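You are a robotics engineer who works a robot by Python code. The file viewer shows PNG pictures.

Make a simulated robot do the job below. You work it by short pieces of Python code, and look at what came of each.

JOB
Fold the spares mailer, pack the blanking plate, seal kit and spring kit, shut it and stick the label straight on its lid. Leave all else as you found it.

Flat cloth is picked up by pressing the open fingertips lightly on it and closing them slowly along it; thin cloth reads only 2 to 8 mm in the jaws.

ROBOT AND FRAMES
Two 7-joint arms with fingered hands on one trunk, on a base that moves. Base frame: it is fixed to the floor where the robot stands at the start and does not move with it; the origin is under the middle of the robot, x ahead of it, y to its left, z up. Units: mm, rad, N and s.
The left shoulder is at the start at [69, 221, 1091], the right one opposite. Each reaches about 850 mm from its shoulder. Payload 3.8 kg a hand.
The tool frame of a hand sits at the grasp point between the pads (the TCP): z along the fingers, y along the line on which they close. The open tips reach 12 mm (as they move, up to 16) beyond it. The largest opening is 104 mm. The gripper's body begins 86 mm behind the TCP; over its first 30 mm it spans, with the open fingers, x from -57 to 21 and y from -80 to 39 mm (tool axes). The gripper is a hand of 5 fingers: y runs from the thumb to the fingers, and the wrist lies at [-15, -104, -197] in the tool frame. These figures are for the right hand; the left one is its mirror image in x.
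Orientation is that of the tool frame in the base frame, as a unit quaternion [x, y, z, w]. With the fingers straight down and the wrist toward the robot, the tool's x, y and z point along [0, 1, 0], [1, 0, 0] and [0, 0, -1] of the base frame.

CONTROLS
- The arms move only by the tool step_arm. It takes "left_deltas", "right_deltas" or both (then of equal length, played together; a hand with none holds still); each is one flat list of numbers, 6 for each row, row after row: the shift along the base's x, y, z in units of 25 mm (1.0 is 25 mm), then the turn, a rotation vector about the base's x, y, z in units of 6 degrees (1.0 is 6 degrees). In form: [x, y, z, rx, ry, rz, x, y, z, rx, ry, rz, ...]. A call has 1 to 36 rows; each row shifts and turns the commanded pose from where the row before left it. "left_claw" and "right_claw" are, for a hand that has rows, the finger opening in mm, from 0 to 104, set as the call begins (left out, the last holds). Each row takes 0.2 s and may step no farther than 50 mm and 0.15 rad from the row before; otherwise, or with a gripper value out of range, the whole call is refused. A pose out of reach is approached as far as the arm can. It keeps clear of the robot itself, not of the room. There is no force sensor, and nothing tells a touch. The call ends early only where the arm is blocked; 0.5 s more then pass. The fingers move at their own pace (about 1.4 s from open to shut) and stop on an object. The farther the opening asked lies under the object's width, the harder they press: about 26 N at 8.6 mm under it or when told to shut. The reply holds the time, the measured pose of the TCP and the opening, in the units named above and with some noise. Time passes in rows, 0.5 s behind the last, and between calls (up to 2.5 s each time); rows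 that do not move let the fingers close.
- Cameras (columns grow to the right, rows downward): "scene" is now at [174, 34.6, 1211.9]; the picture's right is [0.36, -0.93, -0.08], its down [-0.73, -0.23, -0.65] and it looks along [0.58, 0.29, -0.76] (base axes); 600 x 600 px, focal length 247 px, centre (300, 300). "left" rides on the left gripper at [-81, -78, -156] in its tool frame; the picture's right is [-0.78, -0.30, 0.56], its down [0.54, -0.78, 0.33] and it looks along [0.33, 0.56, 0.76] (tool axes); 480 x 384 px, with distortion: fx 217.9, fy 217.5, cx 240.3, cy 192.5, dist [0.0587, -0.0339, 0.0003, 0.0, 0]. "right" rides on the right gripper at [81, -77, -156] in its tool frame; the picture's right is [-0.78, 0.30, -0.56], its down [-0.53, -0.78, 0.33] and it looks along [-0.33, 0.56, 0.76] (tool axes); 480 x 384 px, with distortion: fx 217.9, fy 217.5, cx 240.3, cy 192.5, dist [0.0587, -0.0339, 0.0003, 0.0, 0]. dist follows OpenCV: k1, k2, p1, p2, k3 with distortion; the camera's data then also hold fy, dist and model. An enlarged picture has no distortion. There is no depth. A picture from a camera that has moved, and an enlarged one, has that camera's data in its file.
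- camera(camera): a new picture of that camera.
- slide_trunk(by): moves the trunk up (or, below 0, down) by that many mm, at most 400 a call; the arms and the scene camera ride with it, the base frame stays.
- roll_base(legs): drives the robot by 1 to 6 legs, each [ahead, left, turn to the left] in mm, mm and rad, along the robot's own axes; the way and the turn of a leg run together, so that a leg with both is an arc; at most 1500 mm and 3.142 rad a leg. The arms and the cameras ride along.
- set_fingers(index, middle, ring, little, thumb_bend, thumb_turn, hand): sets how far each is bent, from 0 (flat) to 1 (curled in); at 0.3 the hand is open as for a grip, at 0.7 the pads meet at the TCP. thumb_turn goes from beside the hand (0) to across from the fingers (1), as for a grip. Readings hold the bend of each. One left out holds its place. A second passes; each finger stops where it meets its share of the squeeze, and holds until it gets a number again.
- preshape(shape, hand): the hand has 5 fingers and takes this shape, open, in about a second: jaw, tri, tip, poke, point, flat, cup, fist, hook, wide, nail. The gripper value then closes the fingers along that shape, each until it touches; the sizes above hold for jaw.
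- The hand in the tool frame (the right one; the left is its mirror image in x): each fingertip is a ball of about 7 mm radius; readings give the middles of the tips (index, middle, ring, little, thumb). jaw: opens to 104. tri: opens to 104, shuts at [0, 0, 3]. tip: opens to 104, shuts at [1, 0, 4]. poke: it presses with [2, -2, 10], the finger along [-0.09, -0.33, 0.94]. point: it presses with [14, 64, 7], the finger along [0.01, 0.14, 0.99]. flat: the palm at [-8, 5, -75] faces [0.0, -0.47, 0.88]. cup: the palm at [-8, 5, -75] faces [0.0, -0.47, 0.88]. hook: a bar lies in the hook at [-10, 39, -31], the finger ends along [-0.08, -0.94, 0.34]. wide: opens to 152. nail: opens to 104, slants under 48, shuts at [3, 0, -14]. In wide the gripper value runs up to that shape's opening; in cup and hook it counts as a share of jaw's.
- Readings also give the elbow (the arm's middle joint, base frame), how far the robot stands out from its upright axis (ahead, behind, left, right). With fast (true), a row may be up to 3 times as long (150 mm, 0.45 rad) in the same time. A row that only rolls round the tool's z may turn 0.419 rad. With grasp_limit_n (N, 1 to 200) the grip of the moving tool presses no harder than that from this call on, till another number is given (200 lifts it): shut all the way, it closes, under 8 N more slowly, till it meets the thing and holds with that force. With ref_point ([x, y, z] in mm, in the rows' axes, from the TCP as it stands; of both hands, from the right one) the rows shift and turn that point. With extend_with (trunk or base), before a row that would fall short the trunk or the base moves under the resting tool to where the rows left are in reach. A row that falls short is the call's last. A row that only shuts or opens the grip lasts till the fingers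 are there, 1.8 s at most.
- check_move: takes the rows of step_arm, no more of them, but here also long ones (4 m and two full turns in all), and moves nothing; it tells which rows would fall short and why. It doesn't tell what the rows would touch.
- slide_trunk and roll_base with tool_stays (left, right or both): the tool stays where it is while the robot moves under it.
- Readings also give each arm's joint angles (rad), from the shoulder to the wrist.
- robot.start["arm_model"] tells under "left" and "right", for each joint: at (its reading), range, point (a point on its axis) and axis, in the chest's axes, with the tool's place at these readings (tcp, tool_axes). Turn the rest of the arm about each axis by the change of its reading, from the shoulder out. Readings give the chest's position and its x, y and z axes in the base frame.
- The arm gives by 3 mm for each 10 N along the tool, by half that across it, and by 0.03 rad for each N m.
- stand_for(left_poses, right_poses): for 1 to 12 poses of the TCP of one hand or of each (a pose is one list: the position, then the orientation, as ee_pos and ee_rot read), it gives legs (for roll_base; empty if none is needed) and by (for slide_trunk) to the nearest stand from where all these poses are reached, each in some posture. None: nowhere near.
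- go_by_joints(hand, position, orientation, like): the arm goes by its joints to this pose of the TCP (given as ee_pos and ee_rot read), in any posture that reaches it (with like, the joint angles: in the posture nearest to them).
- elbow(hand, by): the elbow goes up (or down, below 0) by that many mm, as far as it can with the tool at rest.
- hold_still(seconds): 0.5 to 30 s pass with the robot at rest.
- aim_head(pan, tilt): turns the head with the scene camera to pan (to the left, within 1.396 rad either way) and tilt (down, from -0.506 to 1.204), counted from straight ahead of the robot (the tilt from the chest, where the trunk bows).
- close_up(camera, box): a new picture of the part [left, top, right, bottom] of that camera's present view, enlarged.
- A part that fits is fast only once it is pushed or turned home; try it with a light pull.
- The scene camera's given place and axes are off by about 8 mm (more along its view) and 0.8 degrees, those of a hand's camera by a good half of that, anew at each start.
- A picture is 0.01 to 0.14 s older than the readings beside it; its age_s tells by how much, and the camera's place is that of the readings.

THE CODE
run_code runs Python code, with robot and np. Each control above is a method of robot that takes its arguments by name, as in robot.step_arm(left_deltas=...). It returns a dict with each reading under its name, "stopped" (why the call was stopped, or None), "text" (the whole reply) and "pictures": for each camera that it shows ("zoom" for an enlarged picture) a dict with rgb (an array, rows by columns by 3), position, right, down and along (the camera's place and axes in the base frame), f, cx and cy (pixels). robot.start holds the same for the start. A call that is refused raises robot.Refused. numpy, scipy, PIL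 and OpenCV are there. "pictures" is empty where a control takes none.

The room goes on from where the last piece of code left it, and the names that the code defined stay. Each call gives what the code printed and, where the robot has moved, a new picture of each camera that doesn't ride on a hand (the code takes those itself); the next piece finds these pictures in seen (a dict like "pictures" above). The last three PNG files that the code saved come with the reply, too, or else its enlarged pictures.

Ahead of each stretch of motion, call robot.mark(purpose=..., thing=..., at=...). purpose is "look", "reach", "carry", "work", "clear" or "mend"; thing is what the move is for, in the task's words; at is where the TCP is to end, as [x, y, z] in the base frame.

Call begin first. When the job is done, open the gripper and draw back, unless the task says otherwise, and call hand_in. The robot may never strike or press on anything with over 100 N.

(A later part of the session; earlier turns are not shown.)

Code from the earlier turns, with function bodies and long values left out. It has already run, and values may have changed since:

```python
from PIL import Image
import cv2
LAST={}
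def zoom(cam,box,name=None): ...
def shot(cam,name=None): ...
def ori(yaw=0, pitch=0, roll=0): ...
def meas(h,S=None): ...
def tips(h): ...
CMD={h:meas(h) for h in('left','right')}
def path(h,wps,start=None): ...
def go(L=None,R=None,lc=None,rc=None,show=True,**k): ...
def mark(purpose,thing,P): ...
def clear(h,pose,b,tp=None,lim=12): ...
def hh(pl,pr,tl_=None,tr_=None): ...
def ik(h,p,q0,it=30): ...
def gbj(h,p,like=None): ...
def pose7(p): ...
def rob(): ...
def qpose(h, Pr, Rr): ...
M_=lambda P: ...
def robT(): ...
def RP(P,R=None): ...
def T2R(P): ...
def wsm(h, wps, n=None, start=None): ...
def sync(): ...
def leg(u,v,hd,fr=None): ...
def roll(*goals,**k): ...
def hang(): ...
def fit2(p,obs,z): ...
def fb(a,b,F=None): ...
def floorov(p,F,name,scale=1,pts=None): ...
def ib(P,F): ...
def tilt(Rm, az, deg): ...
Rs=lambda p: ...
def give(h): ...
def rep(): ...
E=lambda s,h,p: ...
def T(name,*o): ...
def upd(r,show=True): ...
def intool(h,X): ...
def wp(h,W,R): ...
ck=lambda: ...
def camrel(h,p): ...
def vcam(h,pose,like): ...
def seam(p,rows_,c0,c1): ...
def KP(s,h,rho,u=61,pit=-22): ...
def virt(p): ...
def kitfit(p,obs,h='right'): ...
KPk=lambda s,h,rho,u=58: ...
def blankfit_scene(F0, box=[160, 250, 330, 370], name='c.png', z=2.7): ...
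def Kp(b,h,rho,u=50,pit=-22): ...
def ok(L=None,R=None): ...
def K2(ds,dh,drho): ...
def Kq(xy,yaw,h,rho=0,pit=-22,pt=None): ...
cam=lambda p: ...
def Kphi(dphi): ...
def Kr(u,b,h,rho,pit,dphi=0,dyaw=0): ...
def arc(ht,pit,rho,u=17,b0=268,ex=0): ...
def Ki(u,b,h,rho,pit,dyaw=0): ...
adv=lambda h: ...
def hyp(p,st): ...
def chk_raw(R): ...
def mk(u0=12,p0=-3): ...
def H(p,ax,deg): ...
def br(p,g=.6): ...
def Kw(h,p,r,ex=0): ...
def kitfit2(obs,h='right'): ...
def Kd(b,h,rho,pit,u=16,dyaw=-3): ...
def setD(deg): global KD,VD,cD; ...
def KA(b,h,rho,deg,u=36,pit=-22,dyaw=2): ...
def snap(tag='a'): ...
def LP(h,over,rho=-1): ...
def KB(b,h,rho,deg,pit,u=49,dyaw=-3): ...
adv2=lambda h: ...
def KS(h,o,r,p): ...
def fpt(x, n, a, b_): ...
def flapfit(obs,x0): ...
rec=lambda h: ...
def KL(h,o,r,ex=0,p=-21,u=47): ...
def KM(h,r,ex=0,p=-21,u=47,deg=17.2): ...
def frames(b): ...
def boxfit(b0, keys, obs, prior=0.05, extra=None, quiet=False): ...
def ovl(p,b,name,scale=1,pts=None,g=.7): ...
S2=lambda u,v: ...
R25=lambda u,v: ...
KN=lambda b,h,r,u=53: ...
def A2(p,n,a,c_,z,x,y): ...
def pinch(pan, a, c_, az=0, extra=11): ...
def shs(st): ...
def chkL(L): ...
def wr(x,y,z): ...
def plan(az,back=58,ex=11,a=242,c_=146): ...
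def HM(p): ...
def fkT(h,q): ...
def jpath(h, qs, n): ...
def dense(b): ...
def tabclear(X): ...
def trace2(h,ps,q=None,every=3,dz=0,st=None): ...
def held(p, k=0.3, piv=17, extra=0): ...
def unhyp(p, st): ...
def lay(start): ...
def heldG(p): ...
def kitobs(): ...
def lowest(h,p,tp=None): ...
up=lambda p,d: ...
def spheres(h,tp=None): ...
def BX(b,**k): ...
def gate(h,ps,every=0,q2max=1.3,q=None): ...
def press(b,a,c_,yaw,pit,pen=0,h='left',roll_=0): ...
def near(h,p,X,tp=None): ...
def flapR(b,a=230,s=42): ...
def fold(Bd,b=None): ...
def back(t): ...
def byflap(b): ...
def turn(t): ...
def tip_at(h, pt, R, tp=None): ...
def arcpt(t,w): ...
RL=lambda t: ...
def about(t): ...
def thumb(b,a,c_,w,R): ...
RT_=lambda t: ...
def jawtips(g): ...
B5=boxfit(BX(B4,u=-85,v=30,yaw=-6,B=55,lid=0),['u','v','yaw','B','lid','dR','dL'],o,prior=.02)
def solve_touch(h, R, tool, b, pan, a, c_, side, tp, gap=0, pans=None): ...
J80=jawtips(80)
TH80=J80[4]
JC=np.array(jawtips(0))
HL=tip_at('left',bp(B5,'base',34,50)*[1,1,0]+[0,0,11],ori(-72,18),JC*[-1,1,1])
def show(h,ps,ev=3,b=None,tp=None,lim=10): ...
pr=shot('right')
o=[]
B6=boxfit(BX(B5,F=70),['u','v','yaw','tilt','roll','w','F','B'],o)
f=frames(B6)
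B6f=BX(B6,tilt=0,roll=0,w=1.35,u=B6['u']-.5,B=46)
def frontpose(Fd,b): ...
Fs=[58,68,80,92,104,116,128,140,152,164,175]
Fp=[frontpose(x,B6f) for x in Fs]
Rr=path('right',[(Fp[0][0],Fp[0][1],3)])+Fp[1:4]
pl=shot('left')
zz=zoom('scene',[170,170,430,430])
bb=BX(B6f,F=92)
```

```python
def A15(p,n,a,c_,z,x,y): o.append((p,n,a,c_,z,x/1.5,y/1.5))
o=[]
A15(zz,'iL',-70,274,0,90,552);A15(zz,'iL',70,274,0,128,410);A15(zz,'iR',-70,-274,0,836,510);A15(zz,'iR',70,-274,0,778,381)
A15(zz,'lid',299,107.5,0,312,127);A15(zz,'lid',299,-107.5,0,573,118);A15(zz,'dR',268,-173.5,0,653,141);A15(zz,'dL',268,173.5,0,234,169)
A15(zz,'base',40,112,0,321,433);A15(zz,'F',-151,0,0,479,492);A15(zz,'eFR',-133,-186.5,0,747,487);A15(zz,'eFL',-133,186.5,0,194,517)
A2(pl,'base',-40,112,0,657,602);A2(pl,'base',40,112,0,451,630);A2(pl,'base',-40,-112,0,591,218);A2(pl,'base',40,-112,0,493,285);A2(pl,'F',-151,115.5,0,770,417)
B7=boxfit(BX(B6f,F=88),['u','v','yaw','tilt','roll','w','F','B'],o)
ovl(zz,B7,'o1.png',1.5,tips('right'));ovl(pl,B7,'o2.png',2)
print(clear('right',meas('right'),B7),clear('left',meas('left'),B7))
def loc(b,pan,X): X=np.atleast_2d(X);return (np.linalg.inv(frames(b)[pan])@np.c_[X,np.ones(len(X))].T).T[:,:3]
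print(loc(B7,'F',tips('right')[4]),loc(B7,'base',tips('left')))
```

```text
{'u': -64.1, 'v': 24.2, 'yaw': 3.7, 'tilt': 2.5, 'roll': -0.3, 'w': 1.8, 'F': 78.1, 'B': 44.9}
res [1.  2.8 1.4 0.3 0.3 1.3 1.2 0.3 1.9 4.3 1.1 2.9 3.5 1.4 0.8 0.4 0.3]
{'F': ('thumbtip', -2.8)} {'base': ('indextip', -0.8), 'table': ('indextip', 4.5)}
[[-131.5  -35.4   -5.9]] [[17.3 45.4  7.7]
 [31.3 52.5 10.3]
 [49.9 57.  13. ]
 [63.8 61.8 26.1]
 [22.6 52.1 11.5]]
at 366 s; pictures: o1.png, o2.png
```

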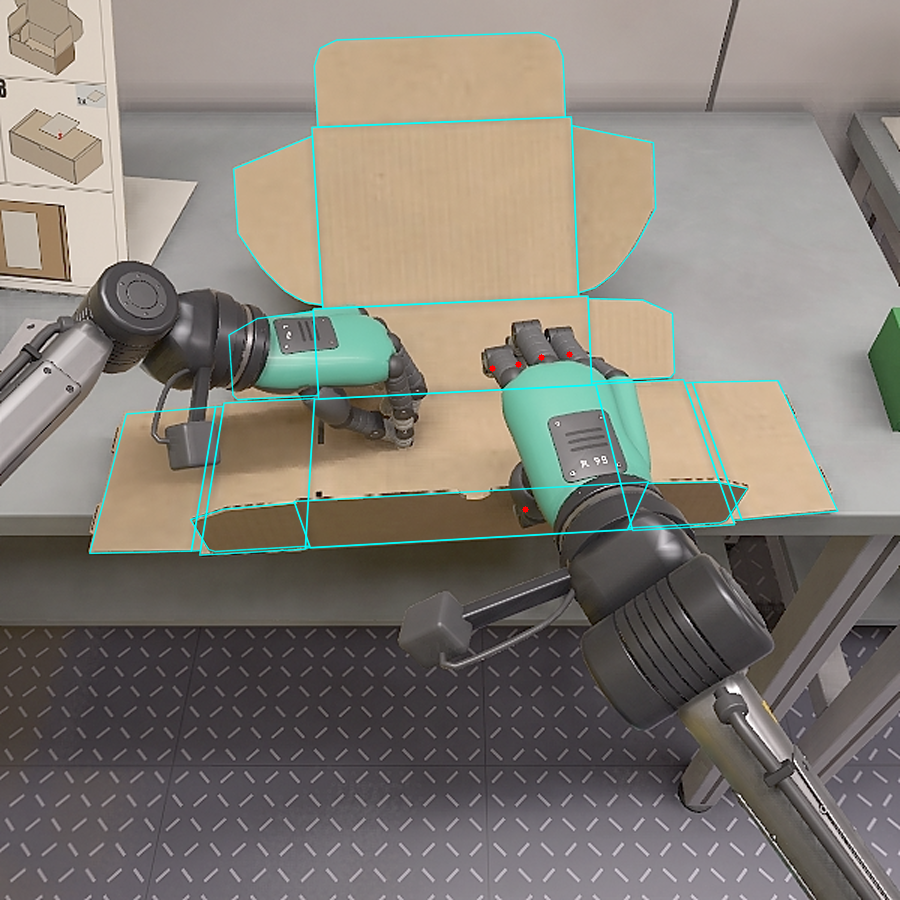

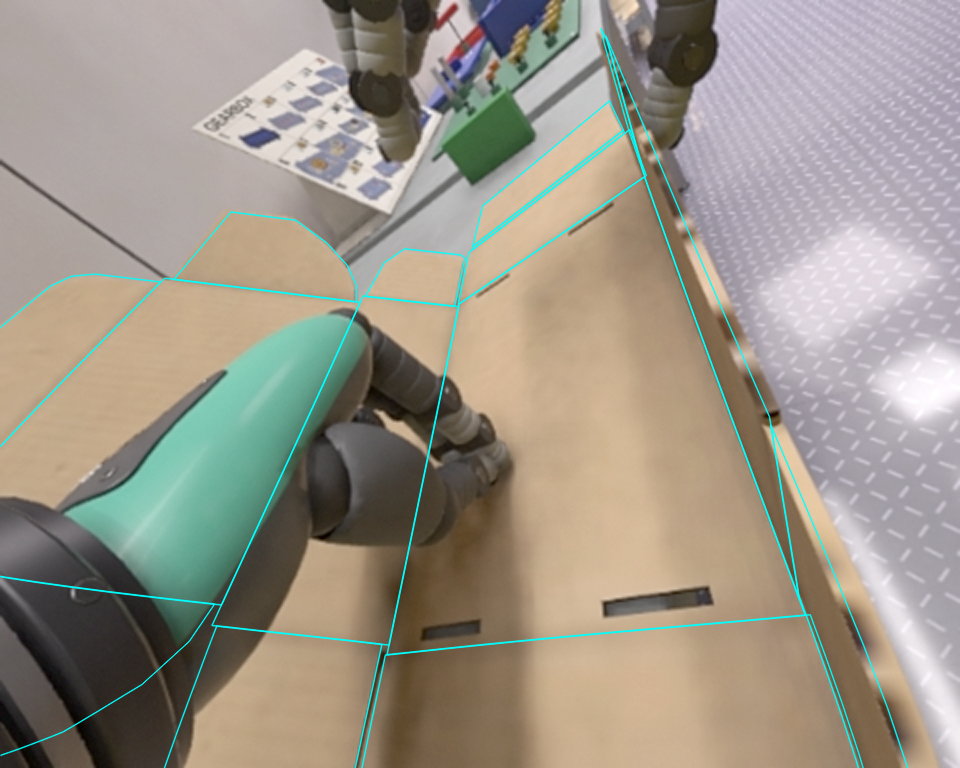

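```python
B7f=BX(B7,tilt=0,roll=0,w=1.35,u=B7['u']+1,yaw=4.2)
def frontpose(Fd,b):
    b=BX(b,F=Fd);pit=np.interp(Fd,[55,90,135,175],[40,38,32,26]);rad=np.interp(Fd,[85,120,175],[60,58,58])
    return solve_touch('right',ori(12,pit),TH80,b,'F',-76-rad,-34,-1,J80,gap=-1.5)
Fs=[92,103,114,126,138,150]
Fp=[frontpose(x,B7f) for x in Fs]
for x,p in zip(Fs,Fp): print(round(x),np.round(p[0]),np.round(p[0]+p[1]@TH80),hh(meas('left'),p,None,J80),clear('left',meas('left'),BX(B7f,F=x),None,20).get('F'))
go([up(HL,-10),up(HL,-11)],[CMD['right']]+Fp)
pl=shot('left');zz=zoom('scene',[170,170,430,430])
bb=BX(B7f,F=148)
ovl(zz,bb,'o1.png',1.5,tips('right'));ovl(pl,bb,'o2.png',2)
print(tips('right')[4],LAST['right_fingertips'][4])
```

```text
92 [-106.   -8.   92.] [-142.  -16.   61.] ('index', 'indextip', 54) None
103 [-94.  -7.  91.] [-130.  -15.   60.] ('index', 'indextip', 50) None
114 [-82.  -6.  87.] [-119.  -14.   58.] ('index', 'indextip', 47) None
126 [-70.  -5.  81.] [-108.  -13.   53.] ('index', 'indextip', 46) None
138 [-59.  -4.  73.] [-98. -12.  46.] ('middle', 'indextip', 45) ('thenar', 19.2)
150 [-50.  -3.  62.] [-90. -12.  37.] ('middle', 'indextip', 44) ('thumb', 13.7)
t 367.7 stopped None
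  left [-47.5  78.3  14.1] [-72.1  18.9   0.5] err [ 0.5 -1.8  8.8] grip 0.0 elbow [-391.  347.  198.] q [  64   39  -64  120  148  -98 -115]
  right [-54.4  -5.7  70. ] [12.1 29.3 -0.1] err [-4.2 -2.2  7.6] grip 77.8 elbow [-501. -239.  134.] q [ 18  23 -57 184 -26 -79  58]
[-92.6 -14.5  44.1] [-0.6, -46.8, 3.4]
at 368 s; pictures: scene, o1.png, o2.png
```

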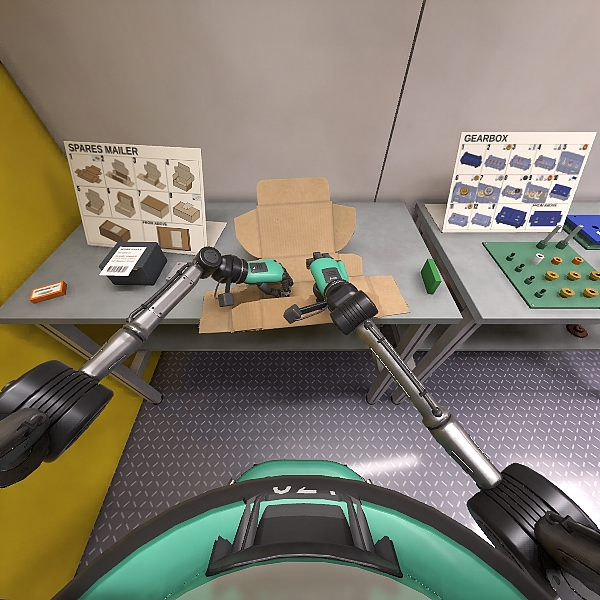

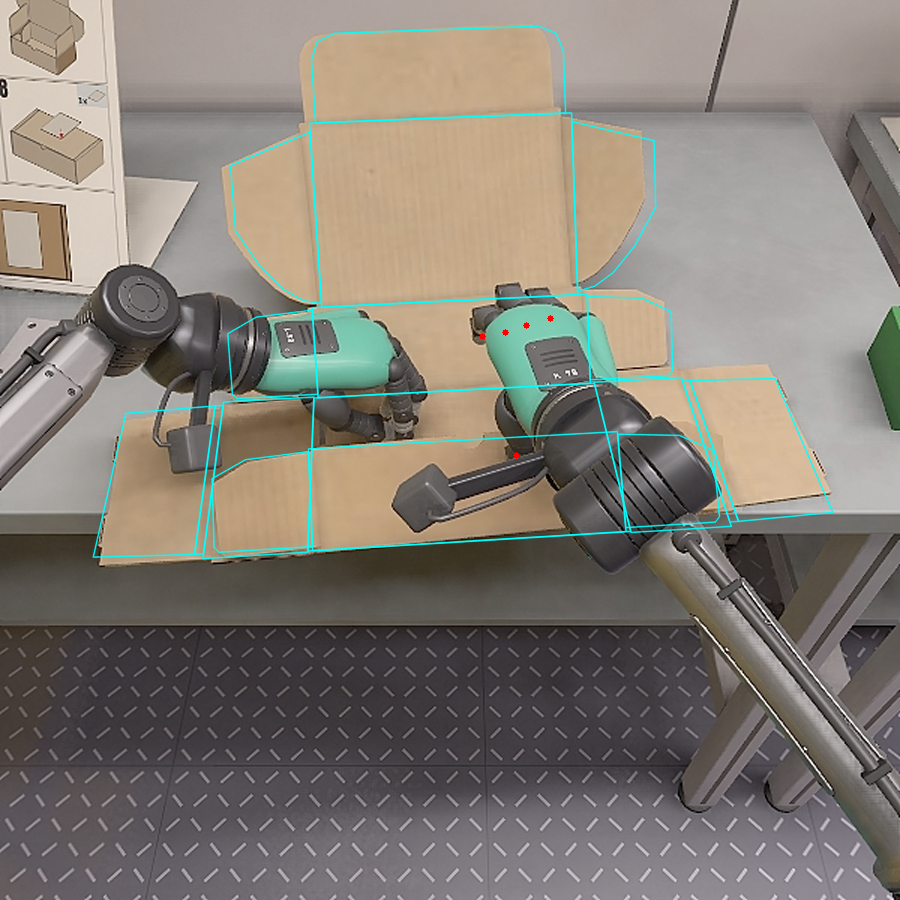

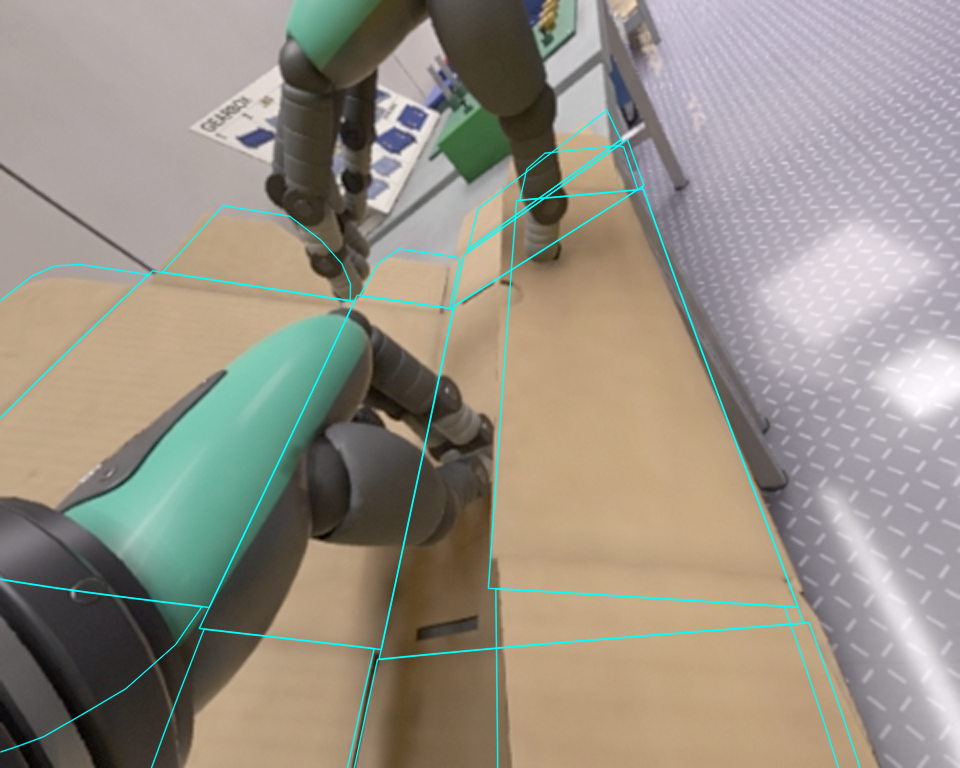

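```python
B8=BX(B7f,u=B7f['u']+3,yaw=6.2,v=23.5)
Fp2=[]
for x in(158,167,175):
    p=frontpose(x,B8);p=(p[0]+[1,2,-8],p[1]);Fp2.append(p)
    print(x,p[0],hh(meas('left'),p,None,J80),clear('left',meas('left'),BX(B8,F=x),None,20).get('F'),clear('right',p,BX(B8,F=x),J80,15))
go(None,Fp2)
pl=shot('left');zz=zoom('scene',[170,170,430,430])
bb=BX(B8,F=172)
ovl(zz,bb,'o1.png',1.5,tips('right'));ovl(pl,bb,'o2.png',2)
print(tips('right')[4],LAST['right_fingertips'][4])
```

```text
158 [-40.   -2.4  46.7] ('ring', 'indextip', 42) ('thumb', 8.6) {'base': ('thumbtip', 11.7), 'F': ('thumbtip', -8.1), 'table': ('thumbtip', 14.3)}
167 [-35.7  -1.9  37.4] ('ring', 'index', 42) ('index', 7.6) {'base': ('thumbtip', 3.4), 'F': ('thumbtip', -7.9), 'table': ('thumbtip', 6.0)}
175 [-32.9  -1.6  28.7] ('ring', 'index', 41) ('indextip', 6.0) {'base': ('thumbtip', -4.4), 'F': ('thumbtip', -7.9), 'table': ('thumbtip', -1.9)}
t 369.0 stopped stopped in row 3 (right hand): the arm was blocked; the commanded pose is now the measured one
  left [-41.9  78.9  13.8] [-72.1  18.9   0.3] err [ 6.1 -1.2  8.5] grip 0.0 elbow [-388.  347.  198.] q [  64   39  -64  121  148  -98 -115]
  right [-38.9   0.9  63.1] [12.9 22.9 -0.5] err [-5.9  2.4 34.4] grip 77.5 elbow [-462. -247.  143.] q [ 32  25 -63 177 -13 -91  57]
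STOPPED t: 369.0
left_ee_pos: [599.9, 24.7, 863.3]
left_ee_rot: [0.936, 0.312, 0.054, 0.155]
left_grip_width: 0.0
left_shape: jaw
left_bend: [0.69, 0.71, 0.71, 0.71, 0.75, 1.0]
left_fingertips: [[-7.0, 5.3, 5.8], [8.4, 2.8, 2.9], [27.7, 3.6, 1.2], [42.9, 6.6, -10.9], [-0.1, 1.6, 0.8]]
left_joint angles: [0.637, 0.393, -0.639, 1.21, 1.482, -0.984, -1.148]
left_elbow: [185.9, 166.3, 1047.2]
right_ee_pos: [628.1, -48.1, 912.6]
right_ee_rot: [0.477, 0.856, 0.171, 0.1]
right_grip_width: 77.5
right_shape: jaw
Traceback (most recent call last):
  File "code245", line 7, in <module>
    go(None,Fp2)
    ~~^^^^^^^^^^
  File "code17", line 80, in go
    raise RuntimeError('stopped')
RuntimeError: stopped
at 369 s; pictures: scene
```

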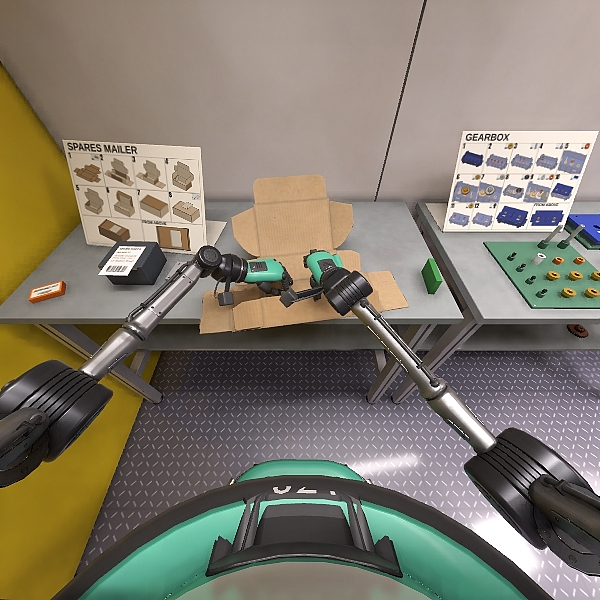

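```python
pl=shot('left');zz=zoom('scene',[170,170,430,430]);pr=shot('right')
def sv(p,name,s=2,g=.75): Image.fromarray(cv2.resize(br(p,g)['rgb'],None,fx=s,fy=s,interpolation=cv2.INTER_CUBIC)).save(name)
sv(zz,'o1.png');sv(pl,'o2.png');sv(pr,'o3.png')
print(tips('right').round(1),tips('left').round(1))
```

```text
[[  3.1  16.9  76.9]
 [  7.2  -0.1  77.7]
 [ 11.  -15.5  81.6]
 [  6.7 -32.   94.3]
 [-78.2  -6.6  42.4]] [[-46.4  70.2  10. ]
 [-32.8  78.   12. ]
 [-14.4  83.8  14. ]
 [ -0.3  89.5  26.4]
 [-41.5  77.1  13.6]]
at 369 s; pictures: o1.png, o2.png, o3.png
```

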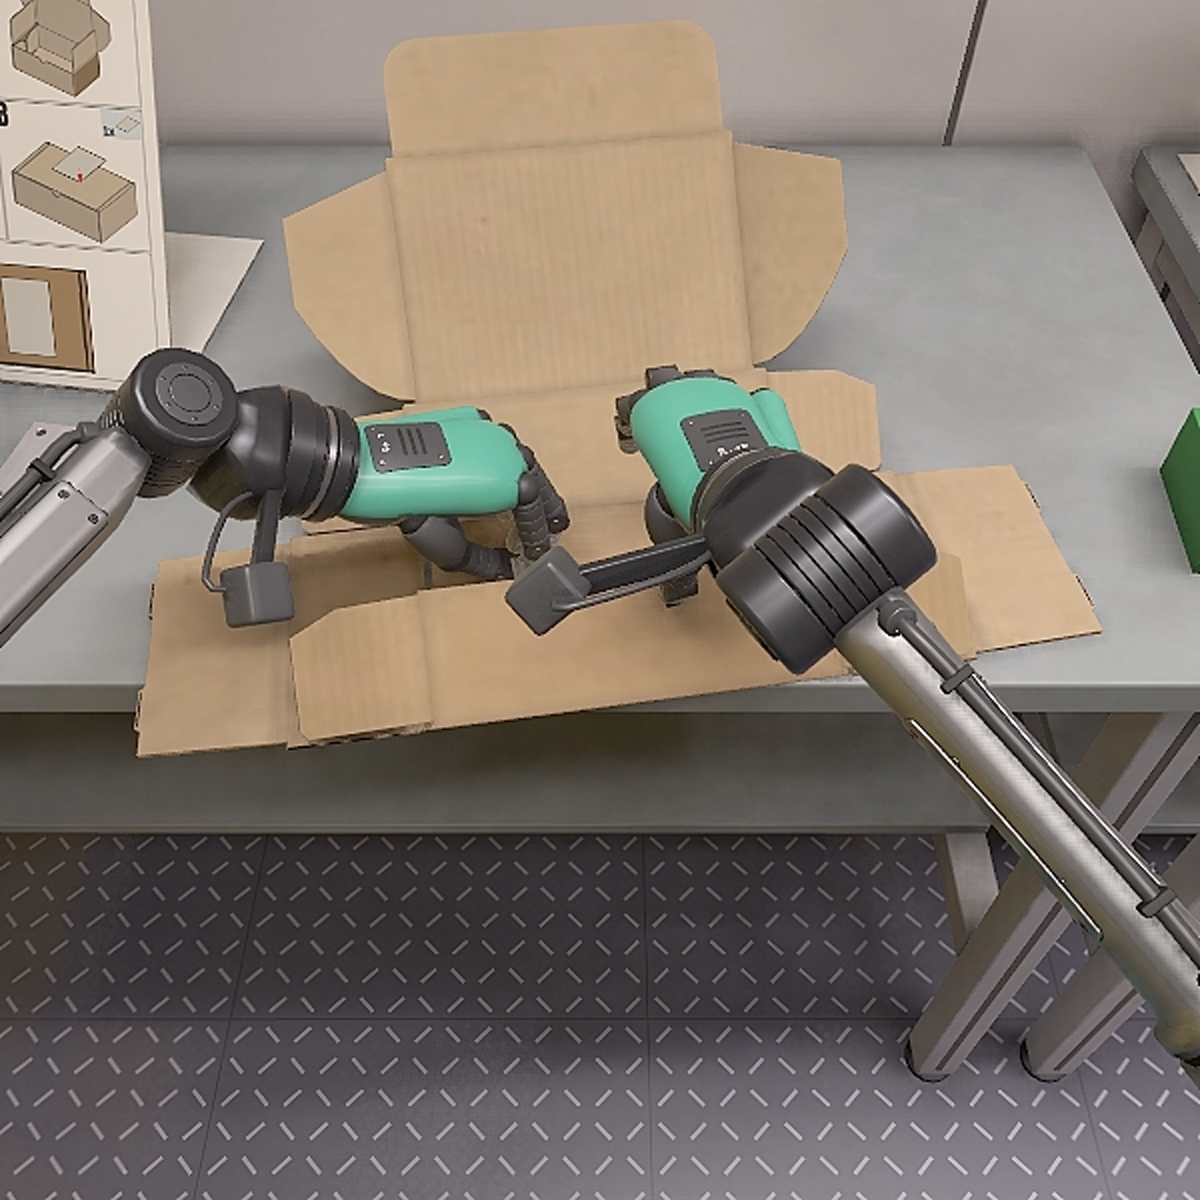

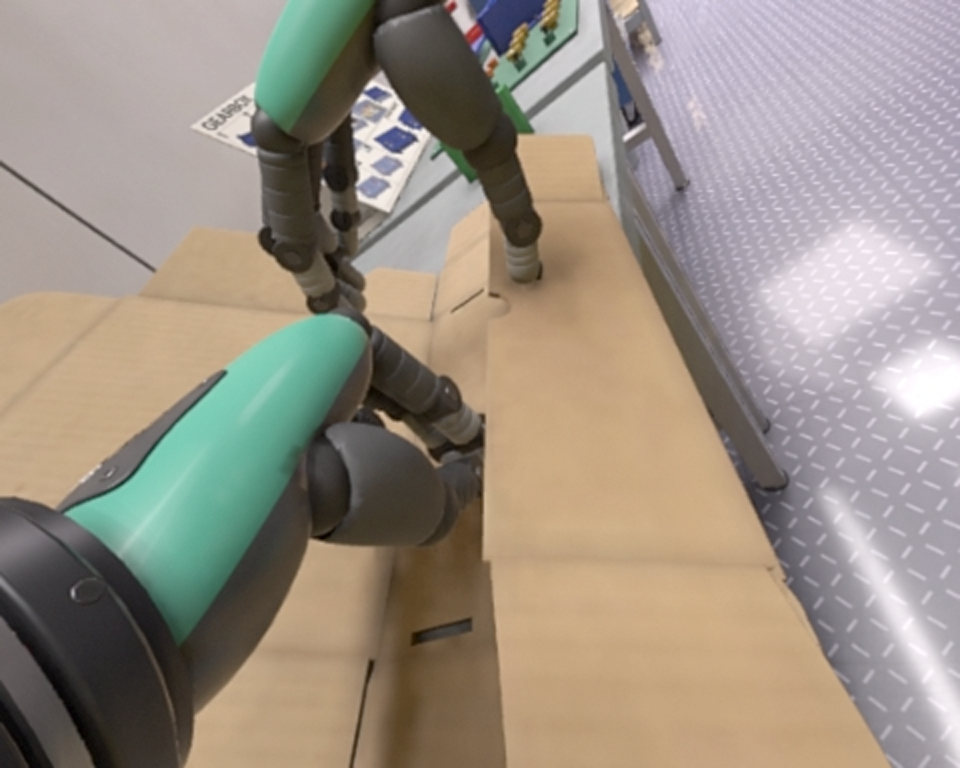

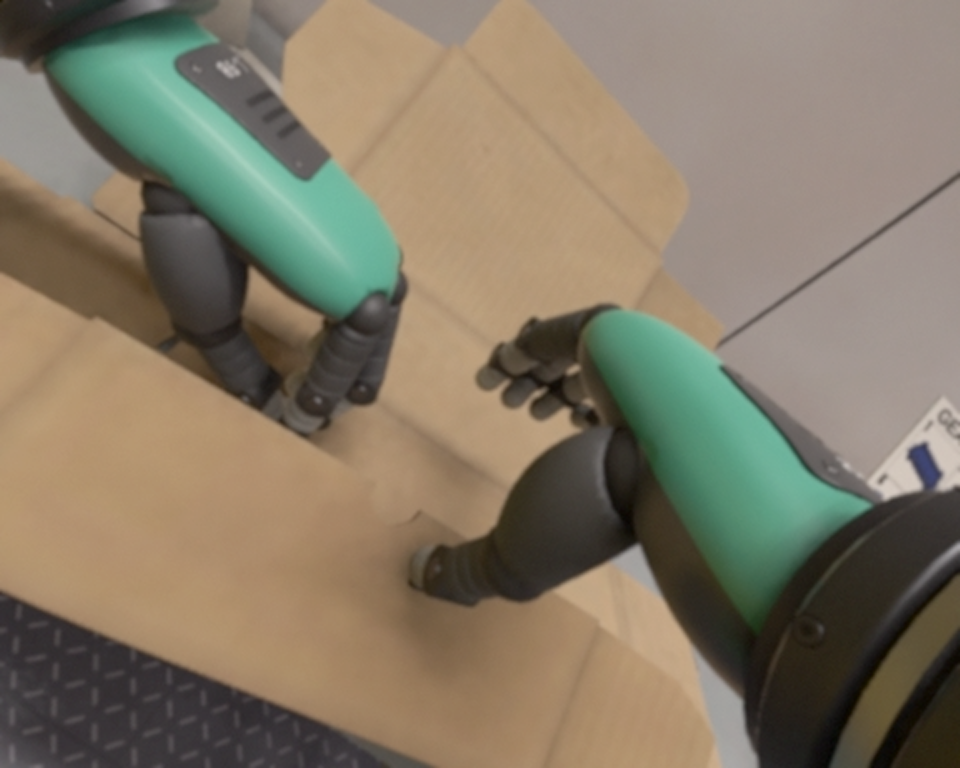

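```python
o=[]
A2(zz,'iL',-70,274,0,137,755);A2(zz,'iL',70,274,0,160,561);A2(zz,'iR',-70,-274,0,1102,632);A2(zz,'iR',70,-274,0,1012,465)
A2(zz,'lid',299,107.5,0,385,158);A2(zz,'lid',299,-107.5,0,731,130);A2(zz,'dR',268,-173.5,0,840,160);A2(zz,'dL',268,173.5,0,283,219)
A2(zz,'eFL',-133,186.5,0,290,638);A2(zz,'F',-151,115.5,0,417,592)
A2(pl,'base',40,112,0,442,631);A2(pl,'base',40,-112,0,467,300);A2(pl,'F',-151,115.5,0,484,559);A2(pl,'F',-151,0,0,488,307)
A2(pr,'F',-151,115.5,0,96,317);A2(pr,'F',-151,-115.5,0,600,627)
B9=boxfit(BX(B8,F=142),['u','v','yaw','F','B'],o)
print(clear('right',meas('right'),B9),clear('left',meas('left'),B9,None,25))
print(loc(B9,'F',tips('right')[4]),loc(B9,'base',tips('left')))
```

```text
{'u': -47.4, 'v': 22.7, 'yaw': 8.9, 'F': 141.7, 'B': 44.4}
res [0.4 0.5 1.2 0.8 0.6 0.1 1.  0.4 0.1 1.4 1.  1.9 0.7 1.6 1.9 4.6]
{'F': ('thumbtip', -1.9)} {'base': ('indextip', 0.1), 'F': ('thumb', 11.9), 'B': ('littletip', 22.8), 'eFL': ('thenar', 22.0), 'table': ('indextip', 2.7)}
[[-133.6  -24.1   -6.8]] [[ 8.3 46.7  8.6]
 [23.  52.4 10.6]
 [42.  55.3 12.6]
 [56.8 58.7 25.1]
 [14.3 52.9 12.2]]
at 369 s; pictures: none, as the robot has not moved
```

```python
r=robot.hold_still(seconds=8);upd(r)
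Fb=[]
for x in(130,116,102,88,76,64):
    b=BX(B9,F=x);pit=np.interp(x,[55,90,140],[38,34,24])
    Fb.append(solve_touch('right',ori(13,pit),TH80,b,'F',-76-59,-24,-1,J80,gap=-1.5))
show('right',Fb,1)
q,bad=gate('right',Fb,2);assert not bad
ok(None,Fb)
mark('work','spares mailer, front wall',Fb[-1][0])
go([up(HL,-9),up(HL,-7)],Fb)
pl=shot('left');zz=zoom('scene',[170,170,430,430]);pr=shot('right')
bb=BX(B9,F=64)
ovl(zz,bb,'o1.png',2,tips('right'));ovl(pl,bb,'o2.png',2);ovl(pr,bb,'o3.png',2)
```

```text
t 377.0 stopped None
  left [-46.6  78.4  14. ] [-72.   18.7   0.5] err [ 1.4 -1.7  8.7] grip 0.0 elbow [-392.  348.  196.] q [  64   39  -64  121  148  -98 -115]
  right [-40.1   2.5  63.3] [12.7 24.1 -0. ] err [-1.2  1.7  0.2] grip 77.5 elbow [-467. -247.  145.] q [ 31  25 -63 176 -15 -88  58]
0 [-46.   2.  74.] [13. 26.  0.] wr [ 372.  -83. 1055.] 
1 [-60.  -1.  83.] [13. 29.  0.] wr [ 352.  -87. 1055.] 
2 [-75.  -3.  88.] [13. 32. -0.] wr [ 331.  -90. 1050.] 
3 [-90.  -6.  89.] [13. 34.  0.] wr [ 310.  -94. 1043.] 
4 [-103.   -8.   87.] [13. 36.  0.] wr [ 295.  -97. 1036.] 
5 [-115.   -9.   82.] [13. 37. -0.] wr [ 282.  -99. 1026.] 
   0 [ 29.  26. -63. 180. -17. -87.  59.] elbow [-475. -249.  144.] wd [432.]
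   2 [ 16.  30. -61. 194. -30. -80.  65.] elbow [-512. -261.  136.] wd [399.]
   4 [  2.  32. -60. 203. -44. -72.  72.] elbow [-550. -268.  133.] wd [379.]
   5 [ -4.  33. -59. 205. -51. -67.  75.] elbow [-567. -268.  132.] wd [374.]
right end q [ -4.  33. -59. 205. -51. -67.  75.] bad []
check 6 rows: every row is in reach
right fingertips at the last pose, as now bent (base frame): [[590.0, -56.0, 954.0], [599.0, -71.0, 954.0], [607.0, -85.0, 957.0], [606.0, -103.0, 968.0], [530.0, -101.0, 896.0]]
t 379.2 stopped None
  left [-47.   78.3  14.3] [-72.1  18.5   0. ] err [ 1.1 -1.8  5. ] grip 0.0 elbow [-390.  346.  198.] q [  64   39  -64  122  148  -99 -114]
  right [-114.4   -9.6   78.1] [13.  38.2  0.4] err [ 0.2 -0.1 -3.8] grip 78.0 elbow [-577. -262.  133.] q [ -8  30 -56 204 -54 -62  75]
at 379 s; pictures: scene, o1.png, o2.png, o3.png
```

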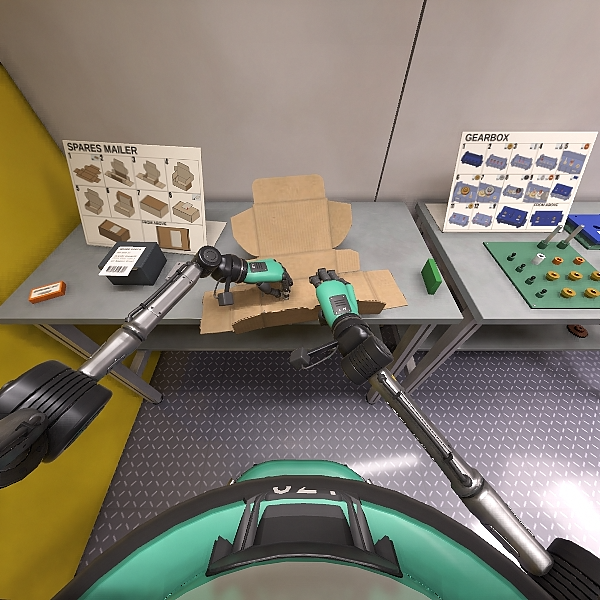

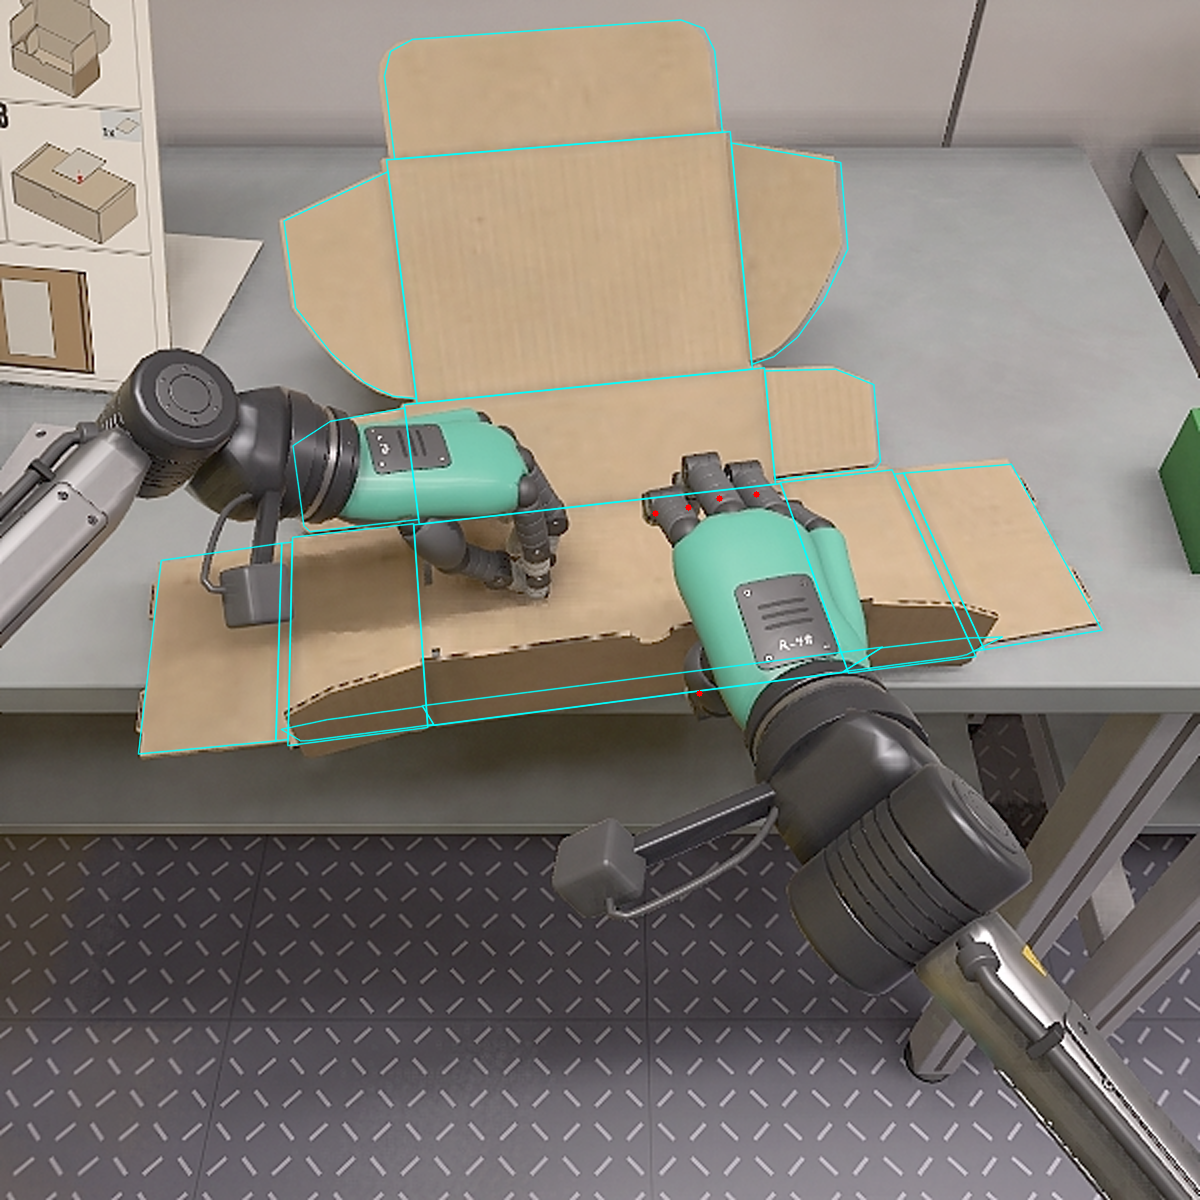

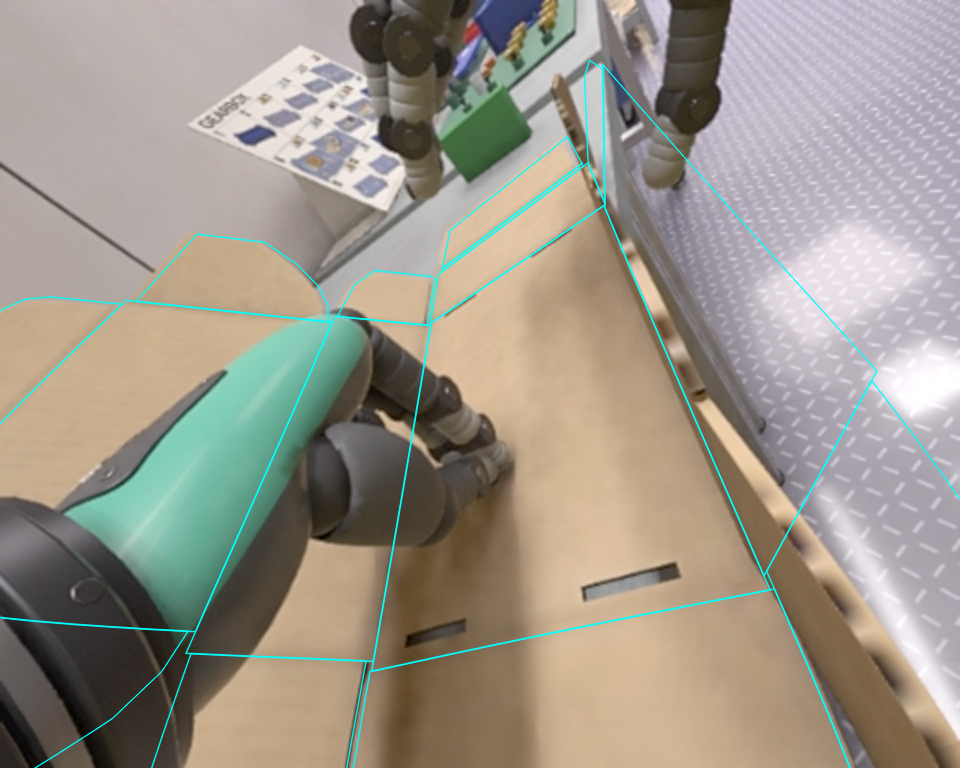

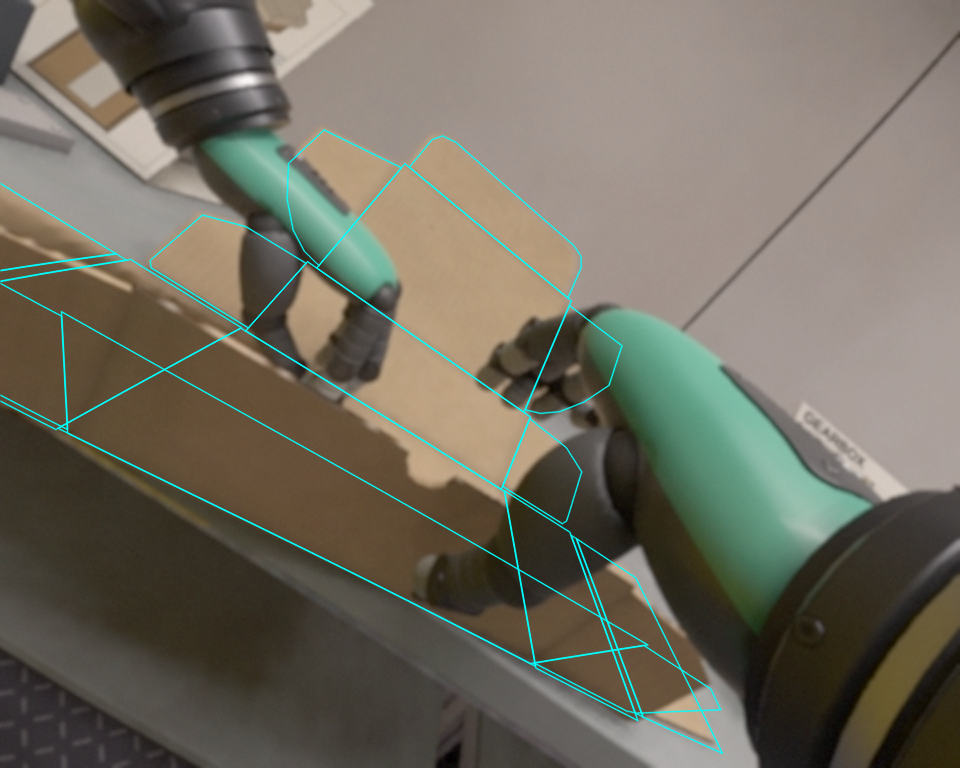

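```python
sv(zz,'o1.png');sv(pr,'o3.png')
o=[]
A2(zz,'iL',-70,274,0,137,755);A2(zz,'iL',70,274,0,160,561);A2(zz,'iR',-70,-274,0,1100,628);A2(zz,'iR',70,-274,0,1008,461)
A2(zz,'lid',299,107.5,0,383,160);A2(zz,'lid',299,-107.5,0,729,132);A2(zz,'dR',268,-173.5,0,838,160);A2(zz,'dL',268,173.5,0,281,221)
A2(zz,'eFL',-133,186.5,0,285,714);A2(zz,'F',-151,115.5,0,423,660);A2(zz,'F',-151,0,0,653,630);A2(zz,'eFR',-133,-186.5,0,997,615);A2(zz,'F',-151,-115.5,0,868,600)
A2(pl,'base',40,112,0,436,633);A2(pl,'base',-40,112,0,631,582);A2(pl,'base',40,-112,0,462,303);A2(pl,'F',-151,115.5,0,700,396);A2(pl,'eFR',-133,-186.5,0,557,77)
A2(pr,'F',-151,115.5,0,135,288);A2(pr,'F',-151,-115.5,0,638,578)
B10=boxfit(BX(B9,F=85),['u','v','yaw','F','B','eFL','eFR'],o)
ovl(pl,B10,'o2.png',2)
print(clear('right',meas('right'),B10,None,30))
```

```text
{'u': -46.2, 'v': 21.7, 'yaw': 9.5, 'F': 82.0, 'B': 44.6, 'eFL': -8.0, 'eFR': -6.5}
res [2.5 1.2 2.1 1.  0.5 1.5 0.1 0.5 0.4 0.3 0.2 1.2 3.  1.4 1.6 1.6 1.  5.2 2.4 4.9]
{'F': ('thumbtip', 17.1)}
at 379 s; pictures: o1.png, o3.png, o2.png
```

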